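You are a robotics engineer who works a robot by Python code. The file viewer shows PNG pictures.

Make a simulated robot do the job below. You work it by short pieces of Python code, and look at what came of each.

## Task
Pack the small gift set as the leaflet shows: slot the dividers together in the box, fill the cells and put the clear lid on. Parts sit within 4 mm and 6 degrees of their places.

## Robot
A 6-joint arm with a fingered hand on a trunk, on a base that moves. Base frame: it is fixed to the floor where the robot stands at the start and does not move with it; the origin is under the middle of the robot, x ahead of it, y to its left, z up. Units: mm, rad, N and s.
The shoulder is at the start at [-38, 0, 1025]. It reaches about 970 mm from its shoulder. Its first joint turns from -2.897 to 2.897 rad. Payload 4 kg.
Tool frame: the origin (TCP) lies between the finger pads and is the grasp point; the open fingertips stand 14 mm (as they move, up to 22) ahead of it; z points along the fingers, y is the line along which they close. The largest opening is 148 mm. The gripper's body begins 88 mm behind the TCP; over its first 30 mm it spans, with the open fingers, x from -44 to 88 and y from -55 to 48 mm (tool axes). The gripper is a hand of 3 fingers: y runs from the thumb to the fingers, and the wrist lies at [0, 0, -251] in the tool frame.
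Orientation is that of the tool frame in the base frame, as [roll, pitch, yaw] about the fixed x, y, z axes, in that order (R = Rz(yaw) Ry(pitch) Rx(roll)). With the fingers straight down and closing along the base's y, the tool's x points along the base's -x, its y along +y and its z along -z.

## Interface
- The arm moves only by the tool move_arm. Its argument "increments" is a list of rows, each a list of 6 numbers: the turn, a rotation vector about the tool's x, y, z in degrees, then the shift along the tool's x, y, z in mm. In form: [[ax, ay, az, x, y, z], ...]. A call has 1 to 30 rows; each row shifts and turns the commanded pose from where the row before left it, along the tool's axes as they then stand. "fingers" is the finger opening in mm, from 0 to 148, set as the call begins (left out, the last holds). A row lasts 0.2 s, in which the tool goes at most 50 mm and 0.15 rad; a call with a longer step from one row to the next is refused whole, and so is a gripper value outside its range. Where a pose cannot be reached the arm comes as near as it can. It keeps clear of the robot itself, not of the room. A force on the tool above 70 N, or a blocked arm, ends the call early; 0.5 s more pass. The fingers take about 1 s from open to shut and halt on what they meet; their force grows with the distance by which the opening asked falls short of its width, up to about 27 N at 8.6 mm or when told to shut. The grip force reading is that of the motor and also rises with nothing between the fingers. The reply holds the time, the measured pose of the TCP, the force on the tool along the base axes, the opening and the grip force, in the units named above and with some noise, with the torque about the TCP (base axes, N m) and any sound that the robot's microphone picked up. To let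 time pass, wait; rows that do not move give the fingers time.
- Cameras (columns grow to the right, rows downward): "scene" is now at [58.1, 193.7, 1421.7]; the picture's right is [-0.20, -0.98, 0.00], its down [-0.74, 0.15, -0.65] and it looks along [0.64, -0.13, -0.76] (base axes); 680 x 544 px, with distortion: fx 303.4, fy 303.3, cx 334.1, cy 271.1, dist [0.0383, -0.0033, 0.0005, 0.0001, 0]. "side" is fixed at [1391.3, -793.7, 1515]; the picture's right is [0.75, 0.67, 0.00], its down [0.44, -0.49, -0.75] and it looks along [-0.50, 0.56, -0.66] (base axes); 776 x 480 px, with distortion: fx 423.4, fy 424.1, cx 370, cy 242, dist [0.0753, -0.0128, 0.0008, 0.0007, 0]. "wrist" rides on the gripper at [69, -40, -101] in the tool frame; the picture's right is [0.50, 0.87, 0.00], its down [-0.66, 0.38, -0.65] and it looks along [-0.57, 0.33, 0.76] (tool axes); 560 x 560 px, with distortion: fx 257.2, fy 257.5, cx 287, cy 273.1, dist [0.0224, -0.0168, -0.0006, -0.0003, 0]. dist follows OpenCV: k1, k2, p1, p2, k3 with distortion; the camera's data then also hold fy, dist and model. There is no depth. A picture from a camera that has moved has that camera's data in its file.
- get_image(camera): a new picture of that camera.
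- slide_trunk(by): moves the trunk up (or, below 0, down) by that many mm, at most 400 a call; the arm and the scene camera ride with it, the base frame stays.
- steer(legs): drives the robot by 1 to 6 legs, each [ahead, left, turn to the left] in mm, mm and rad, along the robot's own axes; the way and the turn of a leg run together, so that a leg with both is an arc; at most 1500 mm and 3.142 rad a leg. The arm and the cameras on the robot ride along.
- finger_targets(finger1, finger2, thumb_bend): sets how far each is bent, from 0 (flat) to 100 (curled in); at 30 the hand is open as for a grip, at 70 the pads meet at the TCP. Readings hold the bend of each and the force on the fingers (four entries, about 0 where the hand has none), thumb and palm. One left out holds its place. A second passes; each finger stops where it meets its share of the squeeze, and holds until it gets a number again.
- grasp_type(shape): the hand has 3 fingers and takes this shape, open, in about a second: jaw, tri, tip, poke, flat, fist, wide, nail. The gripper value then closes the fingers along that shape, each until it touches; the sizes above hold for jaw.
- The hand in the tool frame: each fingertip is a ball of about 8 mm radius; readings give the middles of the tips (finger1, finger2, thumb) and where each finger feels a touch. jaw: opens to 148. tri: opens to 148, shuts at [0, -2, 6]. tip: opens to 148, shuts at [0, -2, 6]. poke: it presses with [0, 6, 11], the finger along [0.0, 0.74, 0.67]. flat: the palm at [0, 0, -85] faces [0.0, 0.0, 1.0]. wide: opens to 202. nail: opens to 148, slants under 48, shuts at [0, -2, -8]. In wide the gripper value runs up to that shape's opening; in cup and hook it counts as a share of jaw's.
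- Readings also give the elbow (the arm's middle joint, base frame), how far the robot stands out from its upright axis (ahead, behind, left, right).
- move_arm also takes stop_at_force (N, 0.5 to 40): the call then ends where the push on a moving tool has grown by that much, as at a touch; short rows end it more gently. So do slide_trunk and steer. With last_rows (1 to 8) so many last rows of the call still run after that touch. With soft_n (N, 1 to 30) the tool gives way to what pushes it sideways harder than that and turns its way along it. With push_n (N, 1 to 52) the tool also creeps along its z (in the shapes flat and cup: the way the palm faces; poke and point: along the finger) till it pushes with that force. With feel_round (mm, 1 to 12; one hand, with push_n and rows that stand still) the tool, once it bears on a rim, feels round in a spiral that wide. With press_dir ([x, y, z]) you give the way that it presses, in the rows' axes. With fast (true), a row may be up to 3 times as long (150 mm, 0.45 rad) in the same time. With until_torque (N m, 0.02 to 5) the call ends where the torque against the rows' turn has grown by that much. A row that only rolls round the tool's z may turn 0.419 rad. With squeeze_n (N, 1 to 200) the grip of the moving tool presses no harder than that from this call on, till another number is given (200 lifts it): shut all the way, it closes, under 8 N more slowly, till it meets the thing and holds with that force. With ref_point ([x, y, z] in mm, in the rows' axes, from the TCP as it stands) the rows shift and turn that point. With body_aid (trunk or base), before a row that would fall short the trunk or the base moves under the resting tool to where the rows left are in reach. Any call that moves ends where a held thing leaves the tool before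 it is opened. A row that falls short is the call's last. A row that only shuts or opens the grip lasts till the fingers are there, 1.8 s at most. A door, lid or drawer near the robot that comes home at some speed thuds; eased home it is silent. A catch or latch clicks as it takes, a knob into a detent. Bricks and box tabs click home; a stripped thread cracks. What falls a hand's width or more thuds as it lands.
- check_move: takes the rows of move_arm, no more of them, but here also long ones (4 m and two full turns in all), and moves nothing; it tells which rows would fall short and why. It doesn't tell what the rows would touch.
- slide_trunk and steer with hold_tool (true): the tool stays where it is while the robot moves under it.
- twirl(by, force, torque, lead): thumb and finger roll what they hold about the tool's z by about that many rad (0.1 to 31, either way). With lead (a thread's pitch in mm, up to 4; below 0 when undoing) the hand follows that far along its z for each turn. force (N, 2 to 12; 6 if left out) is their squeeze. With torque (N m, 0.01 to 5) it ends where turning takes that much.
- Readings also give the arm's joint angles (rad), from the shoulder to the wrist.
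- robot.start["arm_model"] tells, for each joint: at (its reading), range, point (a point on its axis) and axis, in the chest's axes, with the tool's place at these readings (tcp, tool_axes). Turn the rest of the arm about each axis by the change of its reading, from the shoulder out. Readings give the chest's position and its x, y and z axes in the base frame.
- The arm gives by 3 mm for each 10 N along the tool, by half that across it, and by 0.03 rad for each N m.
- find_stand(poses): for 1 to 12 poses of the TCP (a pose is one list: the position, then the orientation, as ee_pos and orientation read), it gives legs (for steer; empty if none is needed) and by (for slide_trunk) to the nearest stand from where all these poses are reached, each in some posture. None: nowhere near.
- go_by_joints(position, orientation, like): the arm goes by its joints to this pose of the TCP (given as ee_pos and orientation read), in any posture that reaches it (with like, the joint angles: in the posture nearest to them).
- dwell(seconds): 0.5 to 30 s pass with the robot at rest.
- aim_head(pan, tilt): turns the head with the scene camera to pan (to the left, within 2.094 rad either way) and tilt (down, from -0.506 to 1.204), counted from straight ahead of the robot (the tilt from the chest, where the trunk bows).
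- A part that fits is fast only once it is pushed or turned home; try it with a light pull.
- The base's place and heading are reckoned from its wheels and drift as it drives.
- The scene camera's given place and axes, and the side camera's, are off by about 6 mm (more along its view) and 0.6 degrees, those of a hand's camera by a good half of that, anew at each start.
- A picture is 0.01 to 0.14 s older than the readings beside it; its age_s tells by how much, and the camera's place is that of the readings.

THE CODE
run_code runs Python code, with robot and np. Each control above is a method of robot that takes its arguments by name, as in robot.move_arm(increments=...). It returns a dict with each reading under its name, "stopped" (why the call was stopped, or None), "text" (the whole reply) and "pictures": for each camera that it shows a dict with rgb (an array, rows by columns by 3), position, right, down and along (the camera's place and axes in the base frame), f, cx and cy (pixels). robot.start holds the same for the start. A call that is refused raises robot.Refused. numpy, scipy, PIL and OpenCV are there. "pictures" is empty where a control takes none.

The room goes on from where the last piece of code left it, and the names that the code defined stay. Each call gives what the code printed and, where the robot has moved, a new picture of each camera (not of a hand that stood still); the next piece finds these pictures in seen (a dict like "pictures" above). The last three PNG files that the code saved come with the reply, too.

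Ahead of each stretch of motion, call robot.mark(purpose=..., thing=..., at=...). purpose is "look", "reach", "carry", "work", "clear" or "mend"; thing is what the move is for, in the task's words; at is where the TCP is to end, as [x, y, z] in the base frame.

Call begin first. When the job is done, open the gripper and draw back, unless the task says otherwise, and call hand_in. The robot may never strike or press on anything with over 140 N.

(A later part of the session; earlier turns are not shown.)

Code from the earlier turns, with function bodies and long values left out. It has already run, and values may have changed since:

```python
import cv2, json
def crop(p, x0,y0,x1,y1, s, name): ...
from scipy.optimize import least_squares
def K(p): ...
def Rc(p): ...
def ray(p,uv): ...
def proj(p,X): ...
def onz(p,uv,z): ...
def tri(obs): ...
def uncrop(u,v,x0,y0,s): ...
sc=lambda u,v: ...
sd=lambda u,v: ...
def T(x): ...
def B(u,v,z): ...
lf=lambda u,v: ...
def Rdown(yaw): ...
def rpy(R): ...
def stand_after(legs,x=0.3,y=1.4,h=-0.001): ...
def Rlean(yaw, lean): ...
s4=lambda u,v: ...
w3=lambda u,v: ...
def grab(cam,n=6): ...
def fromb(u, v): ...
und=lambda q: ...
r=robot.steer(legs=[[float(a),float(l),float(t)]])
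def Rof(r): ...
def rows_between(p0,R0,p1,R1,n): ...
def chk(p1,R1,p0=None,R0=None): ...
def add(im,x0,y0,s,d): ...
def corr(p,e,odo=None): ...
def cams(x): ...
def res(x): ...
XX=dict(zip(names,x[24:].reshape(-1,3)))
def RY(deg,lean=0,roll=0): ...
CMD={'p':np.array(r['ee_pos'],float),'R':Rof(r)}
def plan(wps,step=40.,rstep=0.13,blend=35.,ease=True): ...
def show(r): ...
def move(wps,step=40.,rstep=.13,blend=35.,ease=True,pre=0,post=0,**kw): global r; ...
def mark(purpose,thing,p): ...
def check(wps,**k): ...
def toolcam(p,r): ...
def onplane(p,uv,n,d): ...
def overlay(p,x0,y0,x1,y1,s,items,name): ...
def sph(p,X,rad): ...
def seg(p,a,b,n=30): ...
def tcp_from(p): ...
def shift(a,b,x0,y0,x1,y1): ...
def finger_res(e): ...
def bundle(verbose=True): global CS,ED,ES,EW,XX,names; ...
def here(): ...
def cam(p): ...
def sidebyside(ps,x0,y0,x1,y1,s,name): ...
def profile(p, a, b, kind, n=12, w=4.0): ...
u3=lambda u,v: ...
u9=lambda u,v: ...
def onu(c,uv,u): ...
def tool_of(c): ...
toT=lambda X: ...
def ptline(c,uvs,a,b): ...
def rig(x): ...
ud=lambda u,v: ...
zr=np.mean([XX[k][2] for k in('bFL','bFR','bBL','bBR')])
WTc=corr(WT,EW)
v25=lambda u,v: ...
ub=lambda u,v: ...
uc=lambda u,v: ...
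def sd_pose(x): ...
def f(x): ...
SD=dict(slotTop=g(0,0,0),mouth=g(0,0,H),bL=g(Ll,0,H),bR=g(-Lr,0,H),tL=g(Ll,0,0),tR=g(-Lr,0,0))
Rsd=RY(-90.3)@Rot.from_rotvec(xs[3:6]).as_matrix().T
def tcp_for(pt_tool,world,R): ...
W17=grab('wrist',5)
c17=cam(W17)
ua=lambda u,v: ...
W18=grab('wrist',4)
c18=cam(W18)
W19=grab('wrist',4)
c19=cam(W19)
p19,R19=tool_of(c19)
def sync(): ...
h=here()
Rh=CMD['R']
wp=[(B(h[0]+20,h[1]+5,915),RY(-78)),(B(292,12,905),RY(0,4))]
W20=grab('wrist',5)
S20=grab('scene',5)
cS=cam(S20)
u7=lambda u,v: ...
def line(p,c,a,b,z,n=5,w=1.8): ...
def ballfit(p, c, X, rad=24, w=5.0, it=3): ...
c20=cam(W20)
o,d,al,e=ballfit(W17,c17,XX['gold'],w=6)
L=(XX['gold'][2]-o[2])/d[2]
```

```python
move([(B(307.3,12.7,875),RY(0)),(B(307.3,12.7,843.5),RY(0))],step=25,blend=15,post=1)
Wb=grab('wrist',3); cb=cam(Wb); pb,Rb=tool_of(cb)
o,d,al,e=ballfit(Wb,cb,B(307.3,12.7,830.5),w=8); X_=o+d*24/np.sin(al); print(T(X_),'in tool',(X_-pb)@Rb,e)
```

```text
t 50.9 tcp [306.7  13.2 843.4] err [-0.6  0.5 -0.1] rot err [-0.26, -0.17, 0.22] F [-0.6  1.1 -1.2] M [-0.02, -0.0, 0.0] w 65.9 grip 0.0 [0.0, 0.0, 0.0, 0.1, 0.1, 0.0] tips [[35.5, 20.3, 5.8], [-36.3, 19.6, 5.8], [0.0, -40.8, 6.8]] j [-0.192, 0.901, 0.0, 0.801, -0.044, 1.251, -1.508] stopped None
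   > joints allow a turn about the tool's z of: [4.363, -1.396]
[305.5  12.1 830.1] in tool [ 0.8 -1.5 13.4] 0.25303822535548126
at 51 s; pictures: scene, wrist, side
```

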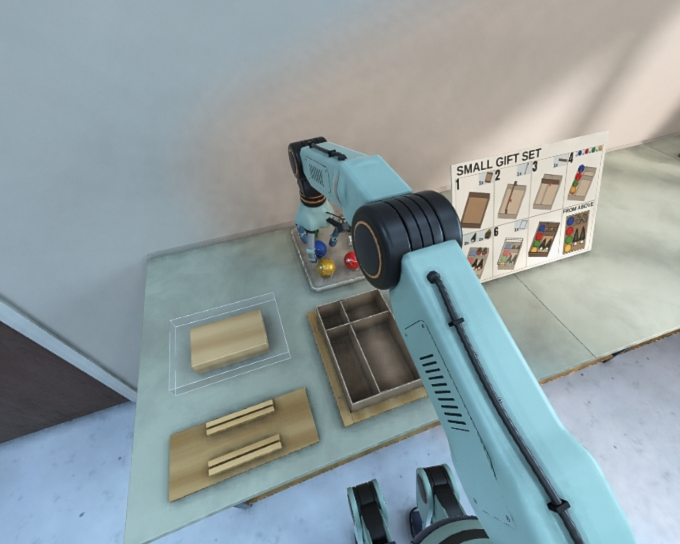

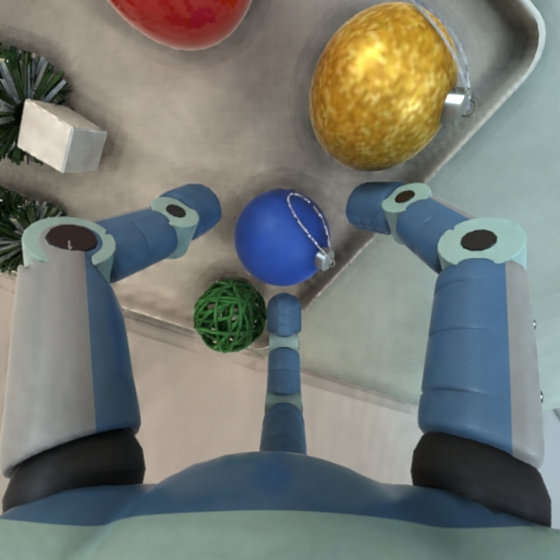

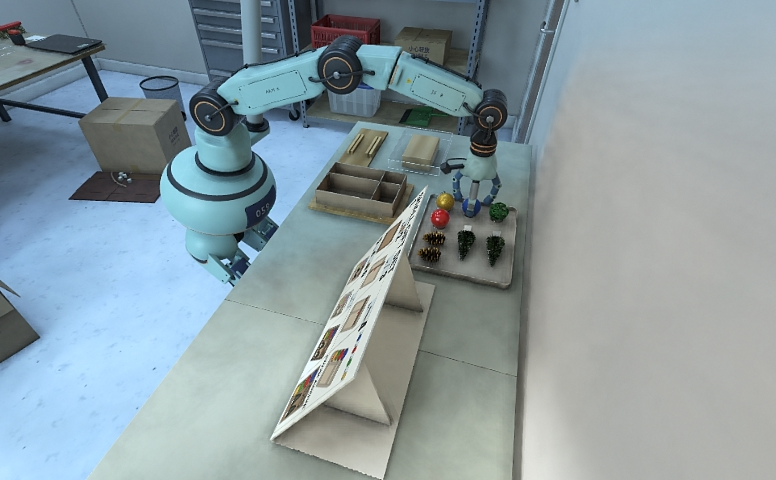

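```python
def ball_in_tool(guess=(0,0,13),w=8,n=2):
    p=grab('wrist',n); o,d,al,e=ballfit(p,WTc,np.array(guess,float),w=w); return o+d*24/np.sin(al),e,p
move([],pre=1,fingers=30,squeeze_n=6)
print(ball_in_tool()[:2])
mark('carry','blue ball',B(82,47,871))
h=here()
move([(B(h[0],h[1],880),RY(0))],step=20)
print(ball_in_tool()[:2])
```

```text
t 52.0 tcp [306.7  13.  843.4] err [-0.6  0.3 -0.1] rot err [-0.26, -0.17, 0.22] F [ 0.9 -1.   0.8] M [-0.01, 0.02, -0.02] w 43.1 grip 6.2 [4.7, 4.4, 0.0, 0.0, 5.7, 0.0] tips [[24.5, 14.2, 6.3], [-25.7, 15.5, 5.9], [0.2, -28.8, 6.0]] j [-0.192, 0.899, 0.0, 0.803, -0.044, 1.251, -1.508] stopped None
   > mean force: [-0.06, -0.41, -0.04]
   > touch: [[20.1, 11.7, 8.0], [-21.2, 12.0, 7.2], [-0.4, -23.8, 7.7]]
   > joints allow a turn about the tool's z of: [4.363, -1.396]
(array([ 0.7, -0.5, 12.8]), 0.3840488840250299)
t 53.2 tcp [306.3  14.1 879.4] err [-1.   1.4 -0.6] rot err [-0.26, -0.17, 0.22] F [ 0.7 -0.7 -0.1] M [-0.02, 0.01, -0.05] w 42.0 grip 5.6 [5.3, 4.8, 0.1, 0.1, 5.5, 0.0] tips [[24.5, 14.2, 6.3], [-25.7, 15.5, 5.9], [0.2, -28.8, 6.0]] j [-0.194, 0.871, 0.0, 0.756, -0.044, 1.326, -1.51] stopped None
   > touch: [[20.5, 11.7, 8.7], [-20.9, 12.1, 7.1], [0.2, -23.0, 7.0]]
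   > joints allow a turn about the tool's z of: [4.363, -1.396]
(array([ 0.7, -0.6, 12.8]), 0.27556443389136487)
at 53 s; pictures: scene, wrist, side
```

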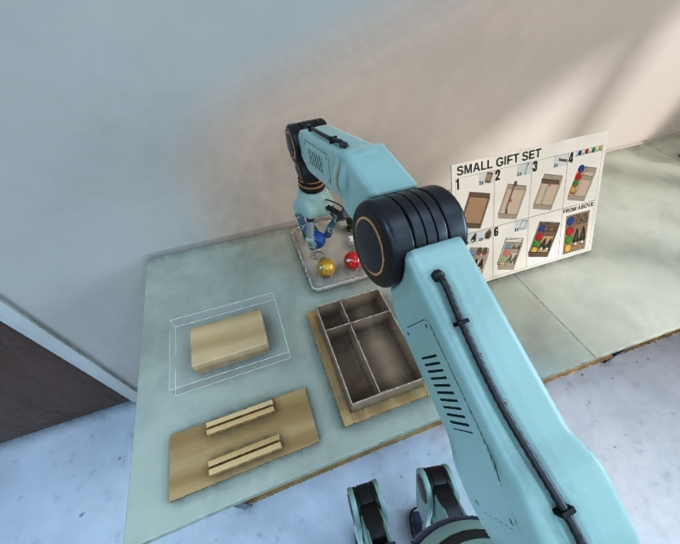

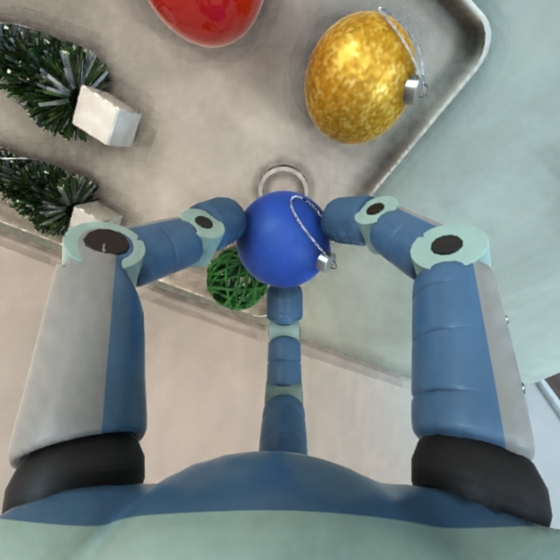

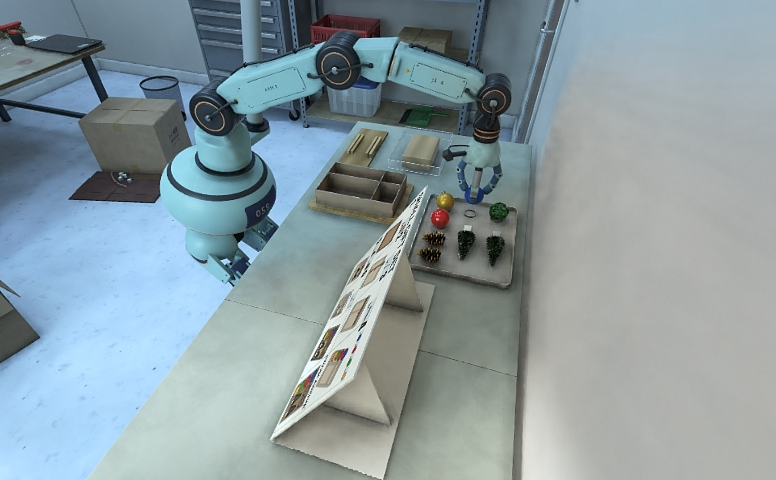

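```python
wp=[(B(290,15,912),RY(0)),(B(82.3,48,912),RY(0)),(B(82.3,48,884),RY(0))]
move(wp,step=38,blend=22)
move([(B(82.3,48,870.5),RY(0))],step=5,ease=False,stop_at_force=2.5)
bt,e,Wc=ball_in_tool(); cc=cam(Wc); pc,Rc_=tool_of(cc); print(bt,T(pc+Rc_@bt))
def boxlines(c,z=854.8):
    L=[((-104.5,-73.7),(-104.5,76)),((112.6,-74.4),(112.6,75.3)),((-104.5,76),(112.6,75.3)),((-104.5,-73.7),(112.6,-74.4))]
    it=[('line',seg(c,B(*a,z),B(*b,z),60),(255,255,0)) for a,b in L]
    it+=[('line',seg(c,B(-103,20.6,853),B(110,19.4,853),60),(0,255,255)),('line',seg(c,B(50.5,73,853),B(50.5,-72,853),60),(0,255,255))]
    return it
overlay(Wc,0,0,560,420,2.5,boxlines(cc),'a.png')
```

```text
t 55.4 tcp [ 81.3  50.  883.4] err [-1.   2.  -0.6] rot err [-0.09, -0.0, 0.28] F [-0.4 -0.2 -0.5] M [0.0, -0.01, 0.0] w 42.0 grip 6.6 [4.8, 4.4, 0.1, 0.1, 5.5, 0.1] tips [[24.5, 14.2, 6.3], [-24.9, 15.8, 5.0], [0.2, -28.8, 6.0]] j [-0.304, 0.26, 0.0, 1.897, -0.082, 0.806, -1.354] stopped None
   > touch: [[19.4, 11.4, 8.3], [-20.3, 12.2, 6.7], [0.2, -23.1, 8.5]]
   > joints allow a turn about the tool's z of: [4.363, -1.571]
t 56.4 tcp [ 82.1  49.4 869. ] err [-0.2  1.4 -1.5] rot err [-0.09, -0.0, 0.28] F [ 0.6 -0.2  0.2] M [0.0, 0.01, -0.02] w 42.0 grip 6.3 [4.6, 4.9, 0.0, 0.0, 5.8, 0.0] tips [[24.5, 14.2, 6.3], [-26.1, 14.2, 5.8], [0.2, -28.8, 6.0]] j [-0.298, 0.286, 0.0, 1.906, -0.084, 0.773, -1.356] stopped None
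   > touch: [[20.5, 11.0, 8.4], [-20.7, 11.8, 6.7], [0.2, -23.9, 7.3]]
   > joints allow a turn about the tool's z of: [4.363, -1.571]
[ 1.2 -0.9 12.6] [ 81.4  48.2 856.6]
code20:9: RuntimeWarning: invalid value encountered in cast
  if kind=='line': cv2.polylines(c,[np.round(q*8).astype(np.int32)],False,col,1,cv2.LINE_AA,3)
at 56 s; pictures: scene, wrist, side, a.png
```

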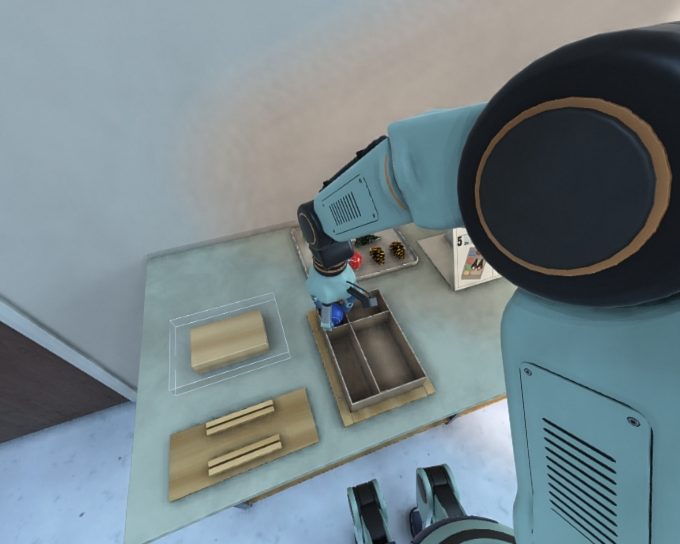

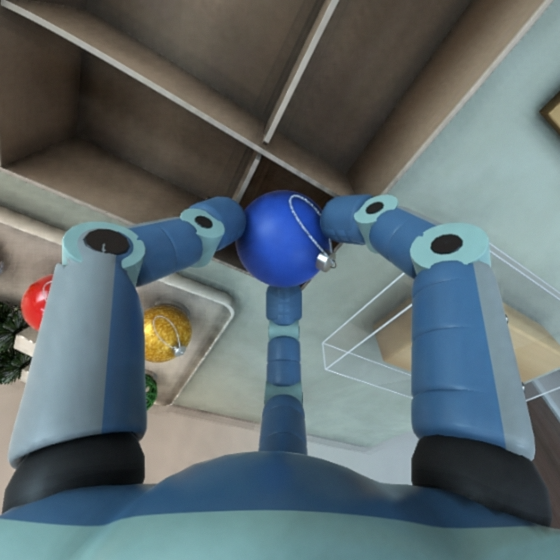

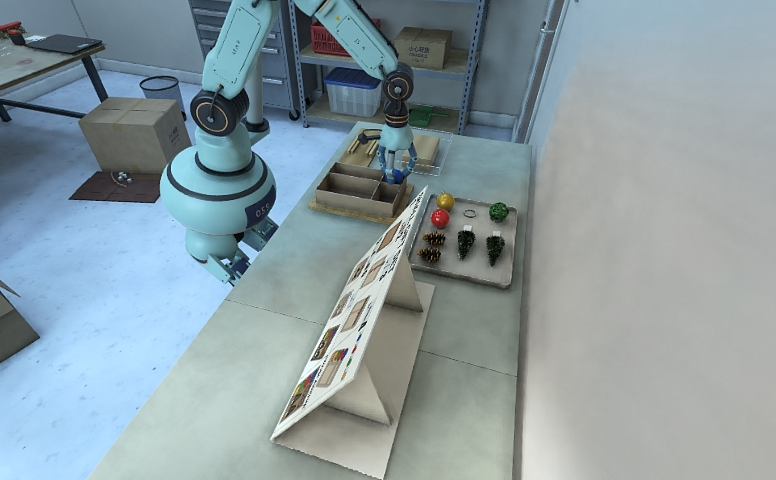

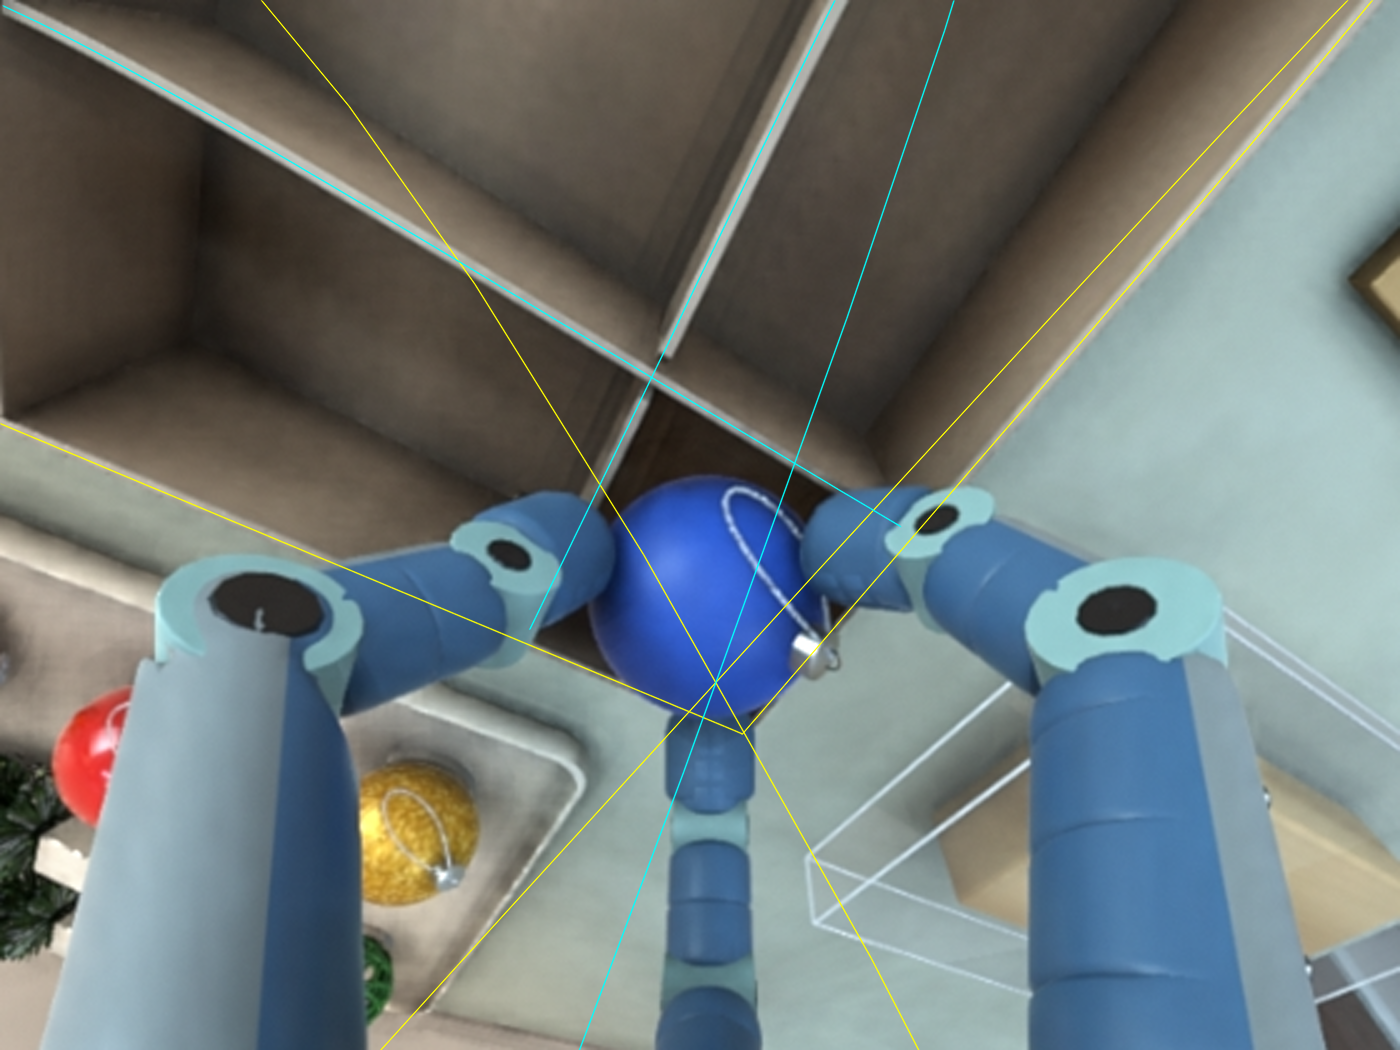

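```python
def seg(p,a,b,n=30):
    X_=np.linspace(np.array(a,float),np.array(b,float),n); c=(X_-p['position'])@Rc(p)
    ok=(c[:,2]>10)&(np.hypot(c[:,0],c[:,1])<1.6*c[:,2])
    return proj(p,X_[ok]) if ok.sum()>1 else np.array([[-50.,-50],[-51,-51]])
mark('clear','blue ball',CMD['p']+[0,0,35])
move([],pre=3,fingers=54)
Wc=grab('wrist',3); cc=cam(Wc)
o,d,al,e=ballfit(Wc,cc,B(81.5,48,826),w=8); print(T(o+d*24/np.sin(al)),e)
crop(Wc,140,80,440,360,4,'a.png')
```

```text
t 58.1 tcp [ 81.3  48.2 869.7] err [-1.   0.2 -0.8] rot err [-0.09, -0.0, 0.28] F [-1.7 -0.4  1.4] M [-0.02, -0.02, -0.05] w 53.0 grip 0.0 [0.1, 2.2, 0.0, 0.0, 0.0, 0.1] tips [[29.3, 15.8, 6.3], [-30.1, 17.4, 4.8], [0.7, -34.7, 5.3]] j [-0.298, 0.284, 0.0, 1.906, -0.084, 0.773, -1.356] stopped None
   > mean force: [-0.5, -0.71, 0.64]
   > touch: [-, [-32.2, 11.4, 14.5], -]
   > joints allow a turn about the tool's z of: [4.363, -1.571]
[ 79.9  48.7 829.9] 0.8171649943258721
at 58 s; pictures: scene, wrist, side, a.png
```

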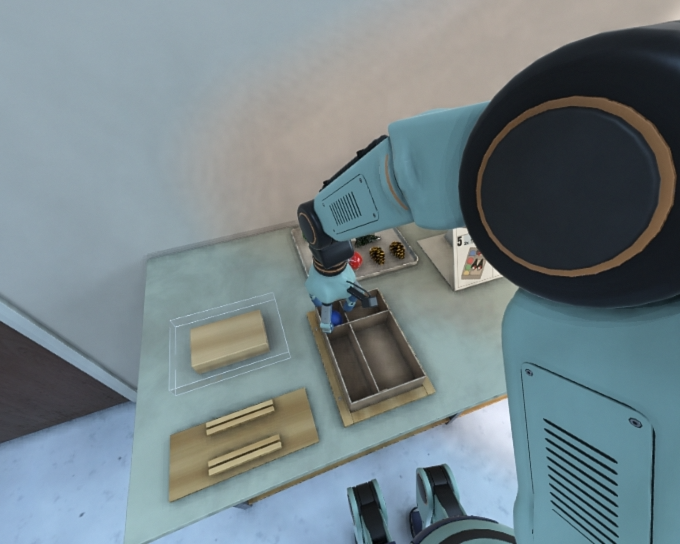

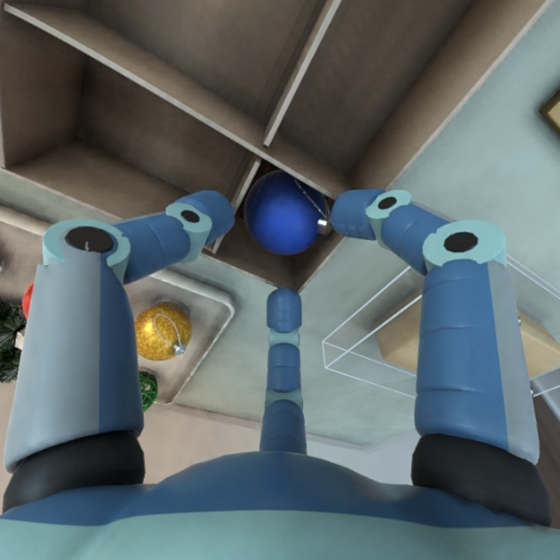

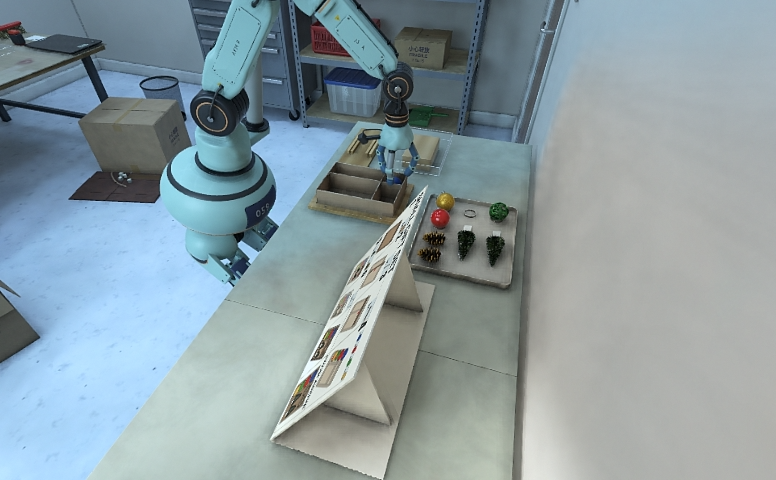

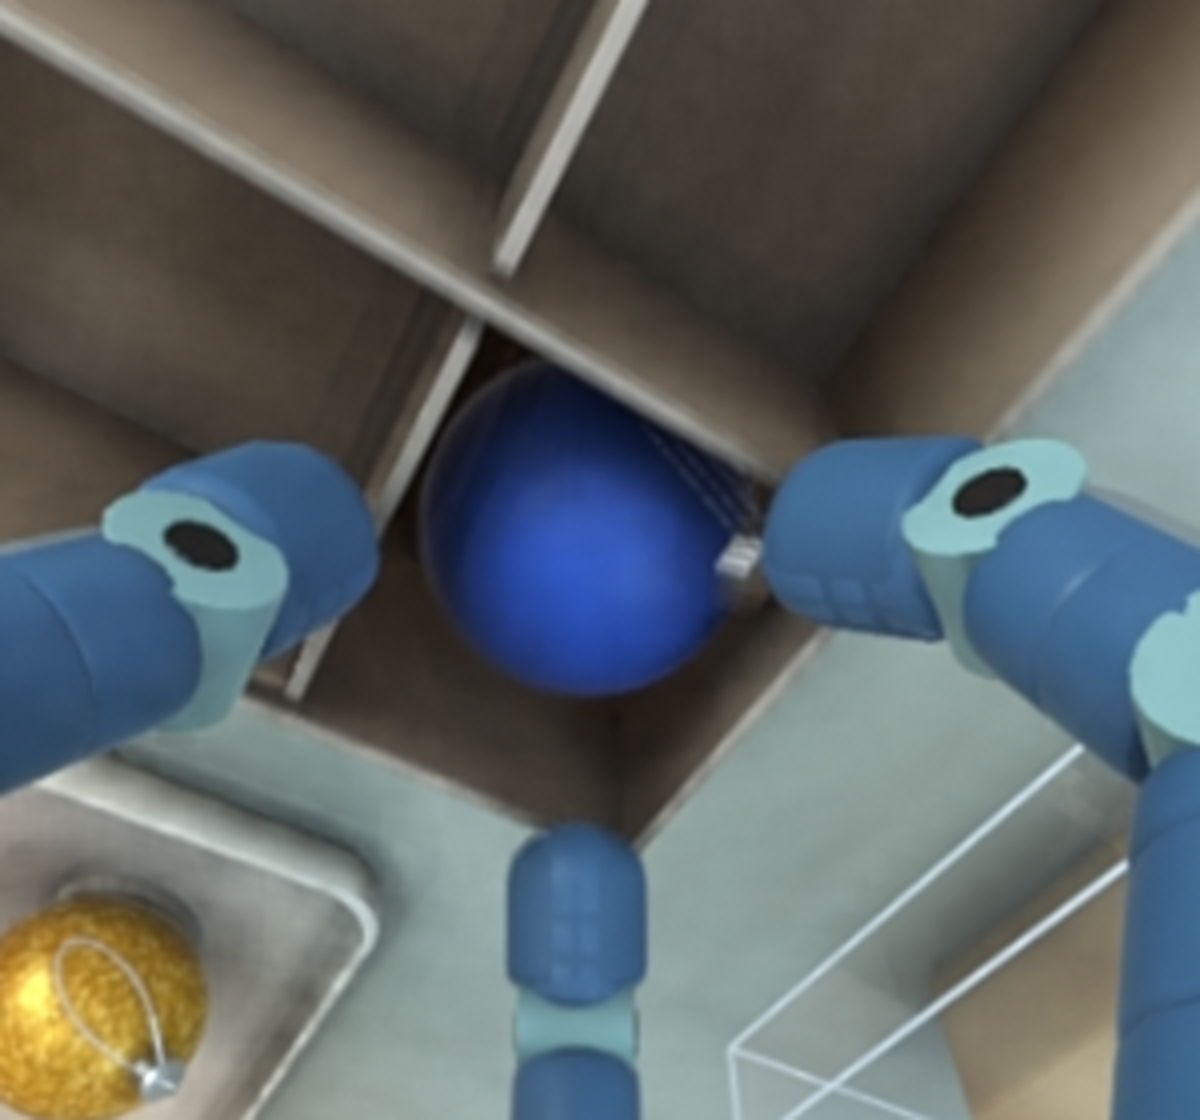

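```python
h=here()
mark('reach','red ball',B(236.5,-62,843.5))
move([(B(h[0],h[1],897),RY(0)),(B(236.5,-62,897),RY(0)),(B(236.5,-62,843.5),RY(0))],step=36,blend=22,fingers=61,post=1)
bt,e,Wc=ball_in_tool(); print(bt,e)
```

```text
t 60.6 tcp [236.8 -60.2 842.6] err [ 0.3  1.8 -0.9] rot err [-0.09, 0.11, 0.28] F [ 0.4  0.7 -0.3] M [-0.02, -0.01, 0.02] w 60.6 grip 0.0 [0.1, 0.1, 0.0, 0.0, 0.1, 0.1] tips [[33.3, 18.5, 5.9], [-33.2, 19.8, 5.6], [0.2, -39.2, 5.7]] j [-0.073, 0.665, 0.0, 1.271, -0.019, 1.019, -1.628] stopped None
   > joints allow a turn about the tool's z of: [4.538, -1.396]
[-3.  -1.3 17. ] 0.7681462980632154
at 61 s; pictures: scene, wrist, side
```

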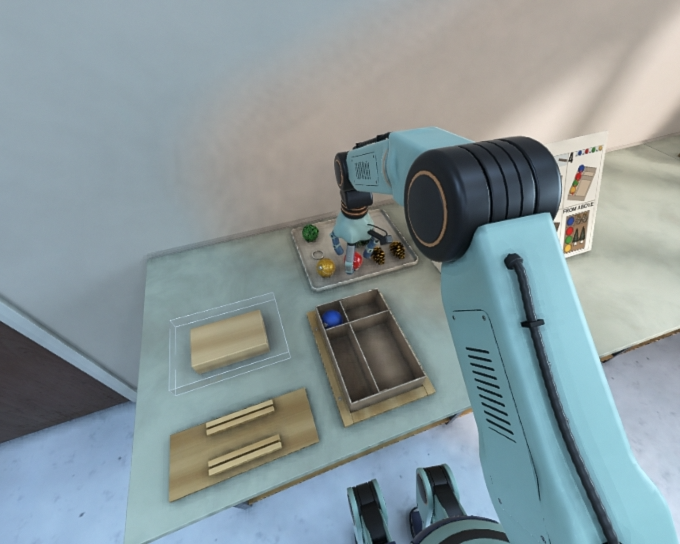

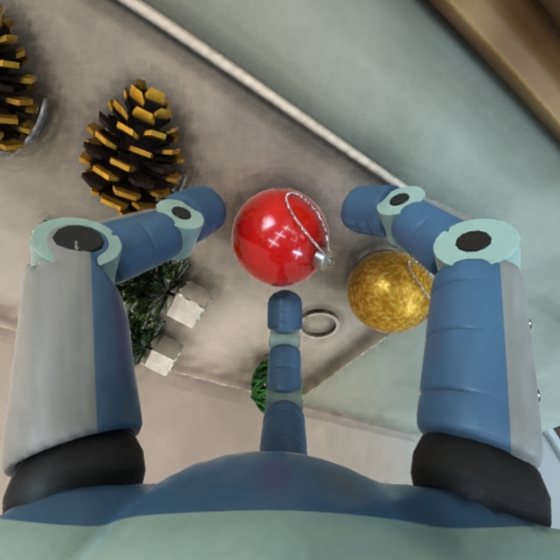

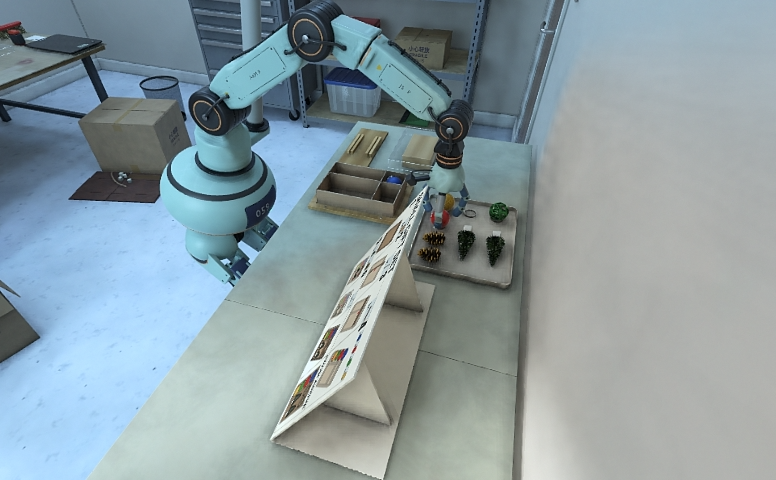

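```python
move([],pre=1,fingers=30,squeeze_n=6)
assert 38<r['width']<48
mark('carry','red ball',B(24.8,47.3,871.5))
h=here()
move([(B(h[0],h[1],910),RY(0)),(B(24.8,47.3,910),RY(0)),(B(24.8,47.3,884),RY(0))],step=34,blend=22)
move([(B(24.8,47.3,871),RY(0))],step=5,ease=False,stop_at_force=2.5)
bt,e,Wc=ball_in_tool(w=4); cc=cam(Wc); pc,Rc_=tool_of(cc); print(bt,e,T(pc+Rc_@bt))
overlay(Wc,0,0,560,420,2.5,boxlines(cc)+[('line',sph(WTc,[0.7,-0.6,12.5],24),(0,255,0))],'a.png')
```

```text
t 61.7 tcp [236.8 -60.2 842.9] err [ 0.3  1.8 -0.6] rot err [-0.09, -0.0, 0.28] F [-0.7 -0.7 -0.7] M [-0.01, -0.02, 0.0] w 43.7 grip 6.2 [4.4, 4.9, 0.0, 0.0, 5.2, 0.0] tips [[26.6, 15.3, 4.8], [-24.5, 14.6, 6.0], [-0.1, -29.0, 5.8]] j [-0.073, 0.663, 0.0, 1.272, -0.019, 1.018, -1.628] stopped None
   > mean force: [0.17, 0.01, 0.0]
   > touch: [[20.7, 12.2, 7.6], [-21.2, 11.8, 6.9], [-0.5, -23.6, 6.8]]
   > joints allow a turn about the tool's z of: [4.538, -1.396]
t 64.3 tcp [ 23.9  46.2 884.3] err [-0.9 -1.1  0.3] rot err [-0.09, -0.0, 0.28] F [-0.  -0.5 -0.1] M [0.02, 0.01, 0.02] w 43.2 grip 5.6 [4.3, 4.7, 0.0, 0.0, 5.2, 0.1] tips [[26.6, 15.3, 4.8], [-24.5, 14.6, 6.0], [-0.1, -29.0, 5.8]] j [-0.319, 0.145, 0.0, 2.093, -0.094, 0.728, -1.326] stopped None
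   > touch: [[21.1, 12.6, 7.2], [-21.3, 12.0, 5.9], [-0.6, -23.3, 6.9]]
   > joints allow a turn about the tool's z of: [4.363, -1.571]
t 65.3 tcp [ 25.   46.2 870.7] err [ 0.2 -1.1 -0.3] rot err [-0.09, -0.0, 0.16] F [ 0.1  0.3 -1. ] M [-0.01, 0.0, -0.01] w 43.2 grip 6.1 [4.3, 4.7, 0.0, 0.0, 5.1, 0.1] tips [[26.6, 15.3, 4.8], [-24.5, 14.6, 6.0], [-0.1, -29.0, 5.8]] j [-0.316, 0.171, 0.0, 2.103, -0.098, 0.691, -1.323] stopped None
   > touch: [[20.7, 11.9, 7.7], [-21.1, 13.2, 6.7], [-0.1, -22.9, 6.8]]
   > joints allow a turn about the tool's z of: [4.363, -1.571]
[ 1.5 -0.2 11.7] 0.4065387488125246 [ 22.4  47.6 858.3]
at 65 s; pictures: scene, wrist, side, a.png
```

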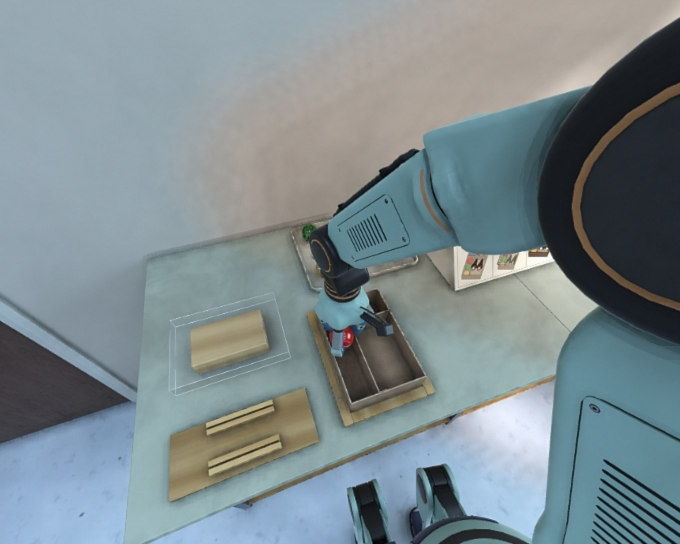

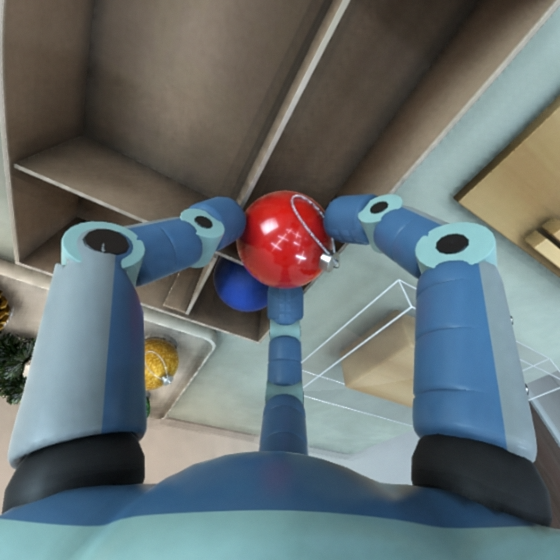

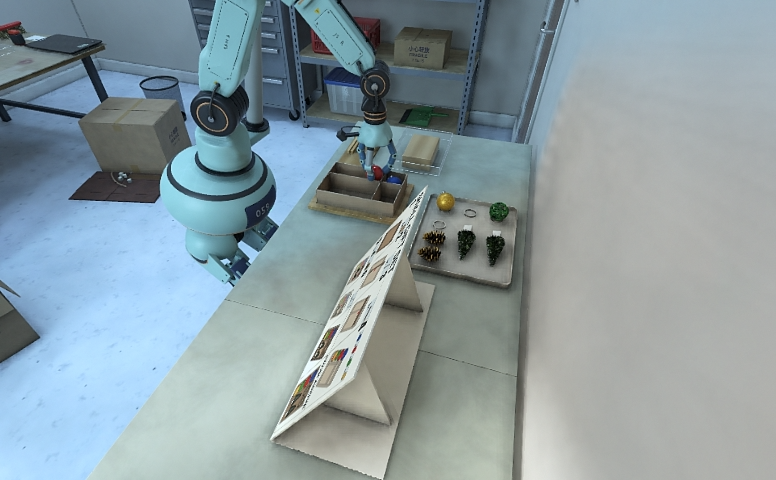

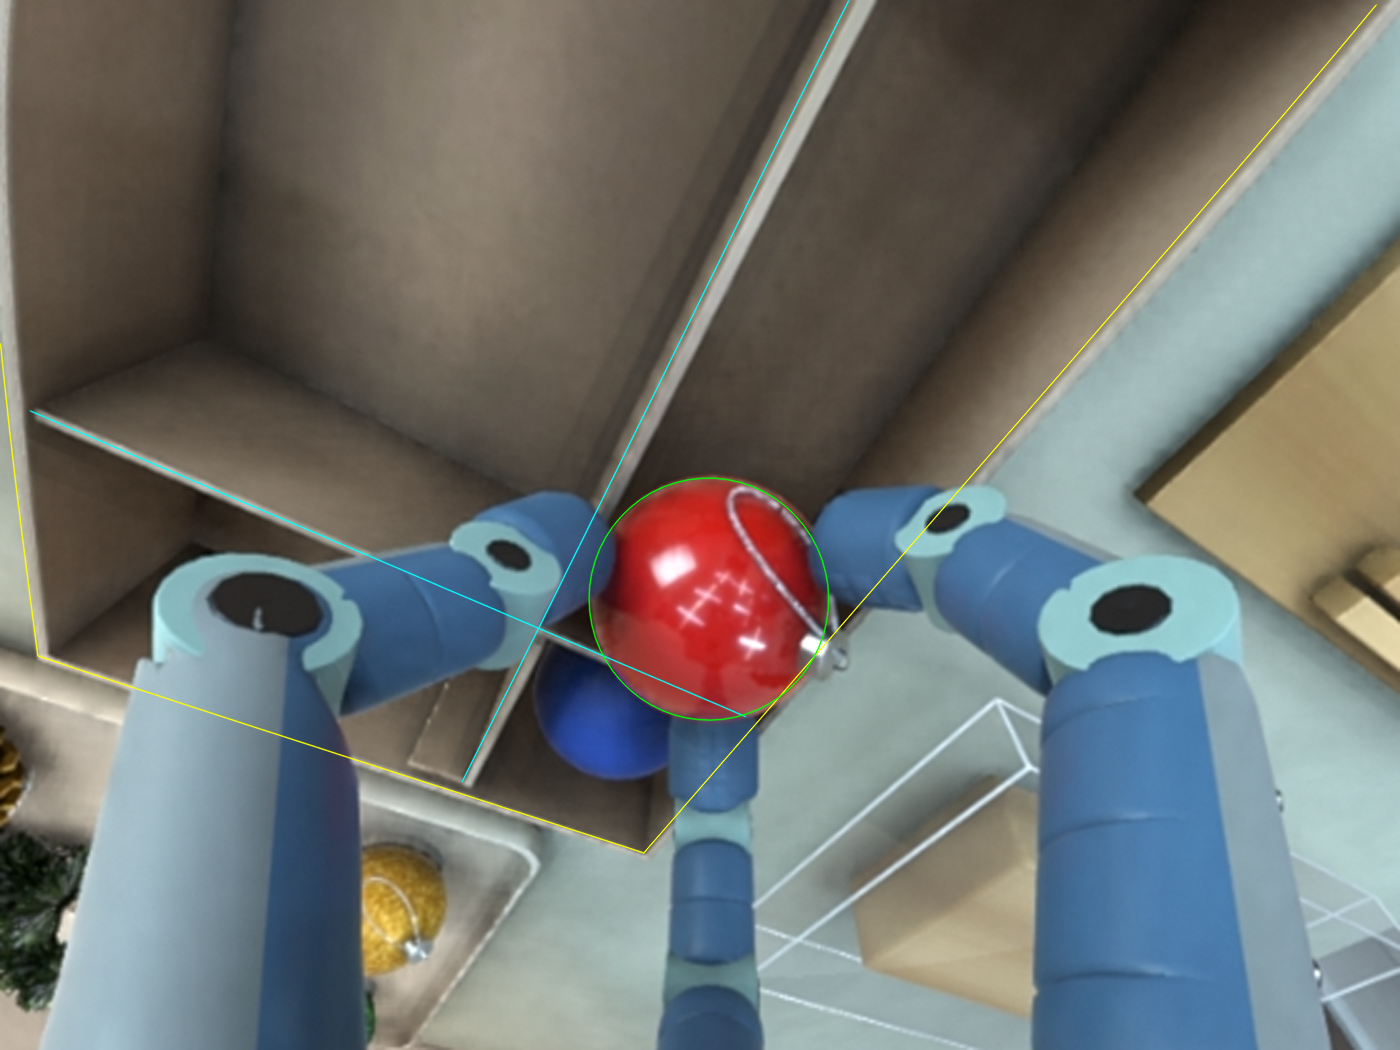

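```python
mark('clear','red ball',CMD['p']+[0,0,27])
move([],pre=3,fingers=54)
Wc=grab('wrist',3); cc=cam(Wc)
o,d,al,e=ballfit(Wc,cc,B(23,48,826),w=9); print(T(o+d*24/np.sin(al)),T(o+d*(826-o[2])/d[2]),e)
crop(Wc,140,60,440,340,4,'a.png')
```

```text
t 66.7 tcp [ 24.8  46.1 870.8] err [-0.  -1.2 -0.2] rot err [-0.09, -0.0, 0.28] F [-0.2 -0.5 -0.2] M [0.01, 0.04, 0.0] w 53.2 grip 0.0 [0.0, 0.0, 0.0, 0.2, 0.0, 0.1] tips [[30.2, 17.3, 4.7], [-29.9, 17.7, 5.6], [-0.8, -35.0, 6.2]] j [-0.316, 0.171, 0.0, 2.105, -0.098, 0.691, -1.323] stopped None
   > mean force: [-0.12, 0.02, -0.01]
   > joints allow a turn about the tool's z of: [4.363, -1.571]
[ 23.7  48.2 827.6] [ 24.4  48.6 826. ] 0.9383601710654408
at 67 s; pictures: scene, wrist, side, a.png
```

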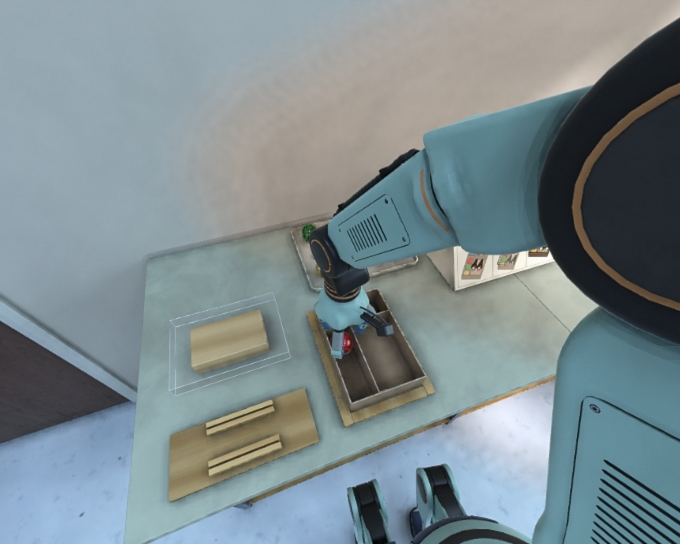

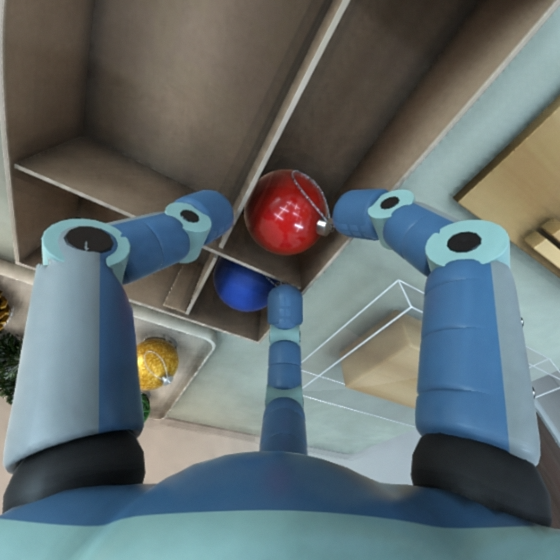

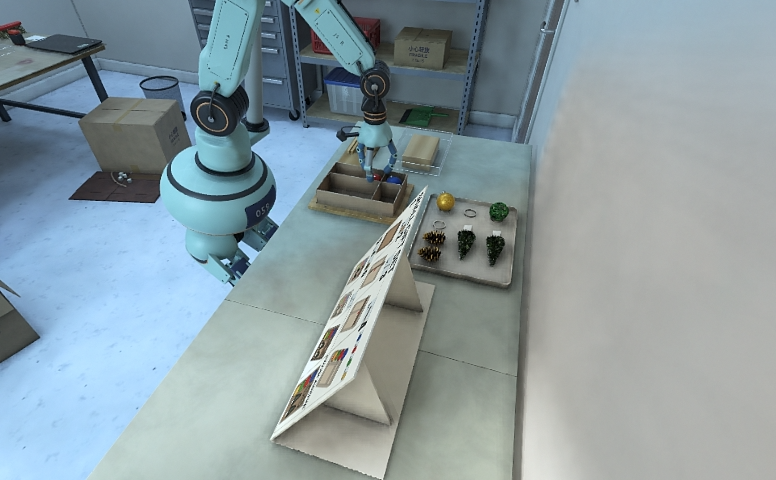

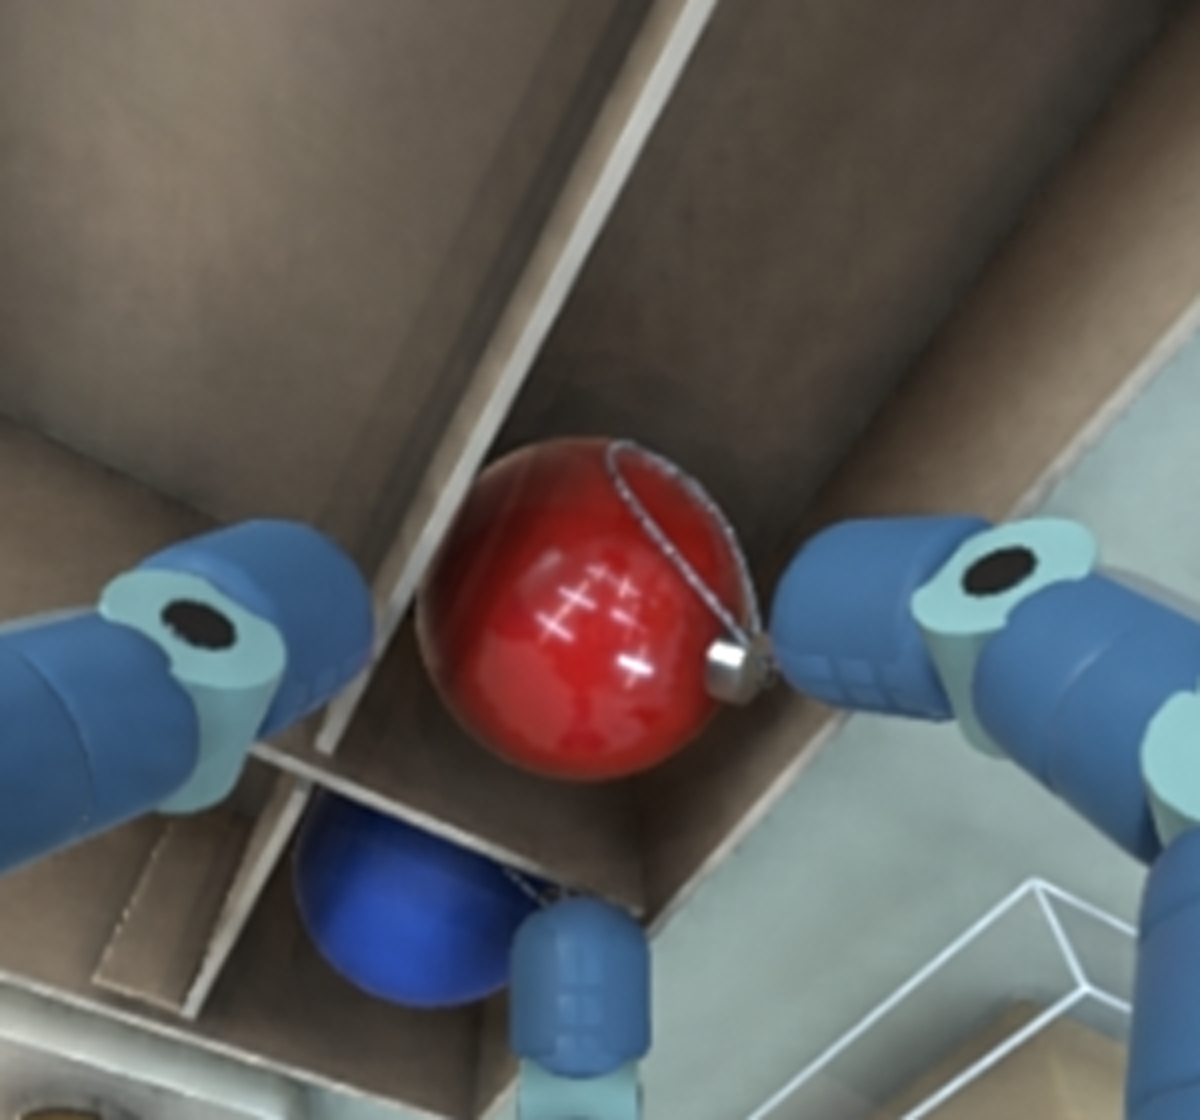

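```python
h=here(); Rg=RY(0,9); G=B(377.3,12.5,829.3); pg=G-Rg@np.array([0,0,13.])
wp=[(B(h[0],h[1],900),RY(0)),(pg-Rg[:,2]*55+[0,0,3],Rg),(pg,Rg)]
print(check(wp,step=38,blend=22))
mark('reach','green ball',pg)
move(wp,step=38,blend=22,fingers=63,post=1)
bt,e,Wc=ball_in_tool(); print(bt,e)
overlay(Wc,140,100,440,380,4,[('line',sph(WTc,[0,0,13],24),(255,255,0))],'a.png')
```

```text
every row is in reach
fingertips at the last pose, as now bent (base frame): [[1014.0, 113.0, 831.0], [1067.0, 139.0, 841.0], [1063.0, 78.0, 836.0]]
t 69.7 tcp [374.6  14.4 841.8] err [-0.7  1.9 -0.3] rot err [-0.26, -0.05, 0.41] F [ 1.   1.  -0.4] M [-0.0, -0.03, 0.0] w 62.6 grip 0.1 [0.0, 0.0, 0.0, 0.0, 0.0, 0.0] tips [[34.3, 19.9, 5.9], [-34.8, 20.8, 5.9], [-0.6, -39.5, 6.7]] j [-0.192, 1.124, 0.0, 0.36, -0.049, 1.316, -1.518] stopped None
   > joints allow a turn about the tool's z of: [4.538, -1.396]
[-0.6 -1.8 12.8] 0.5443421443292302
at 70 s; pictures: scene, wrist, side, a.png
```

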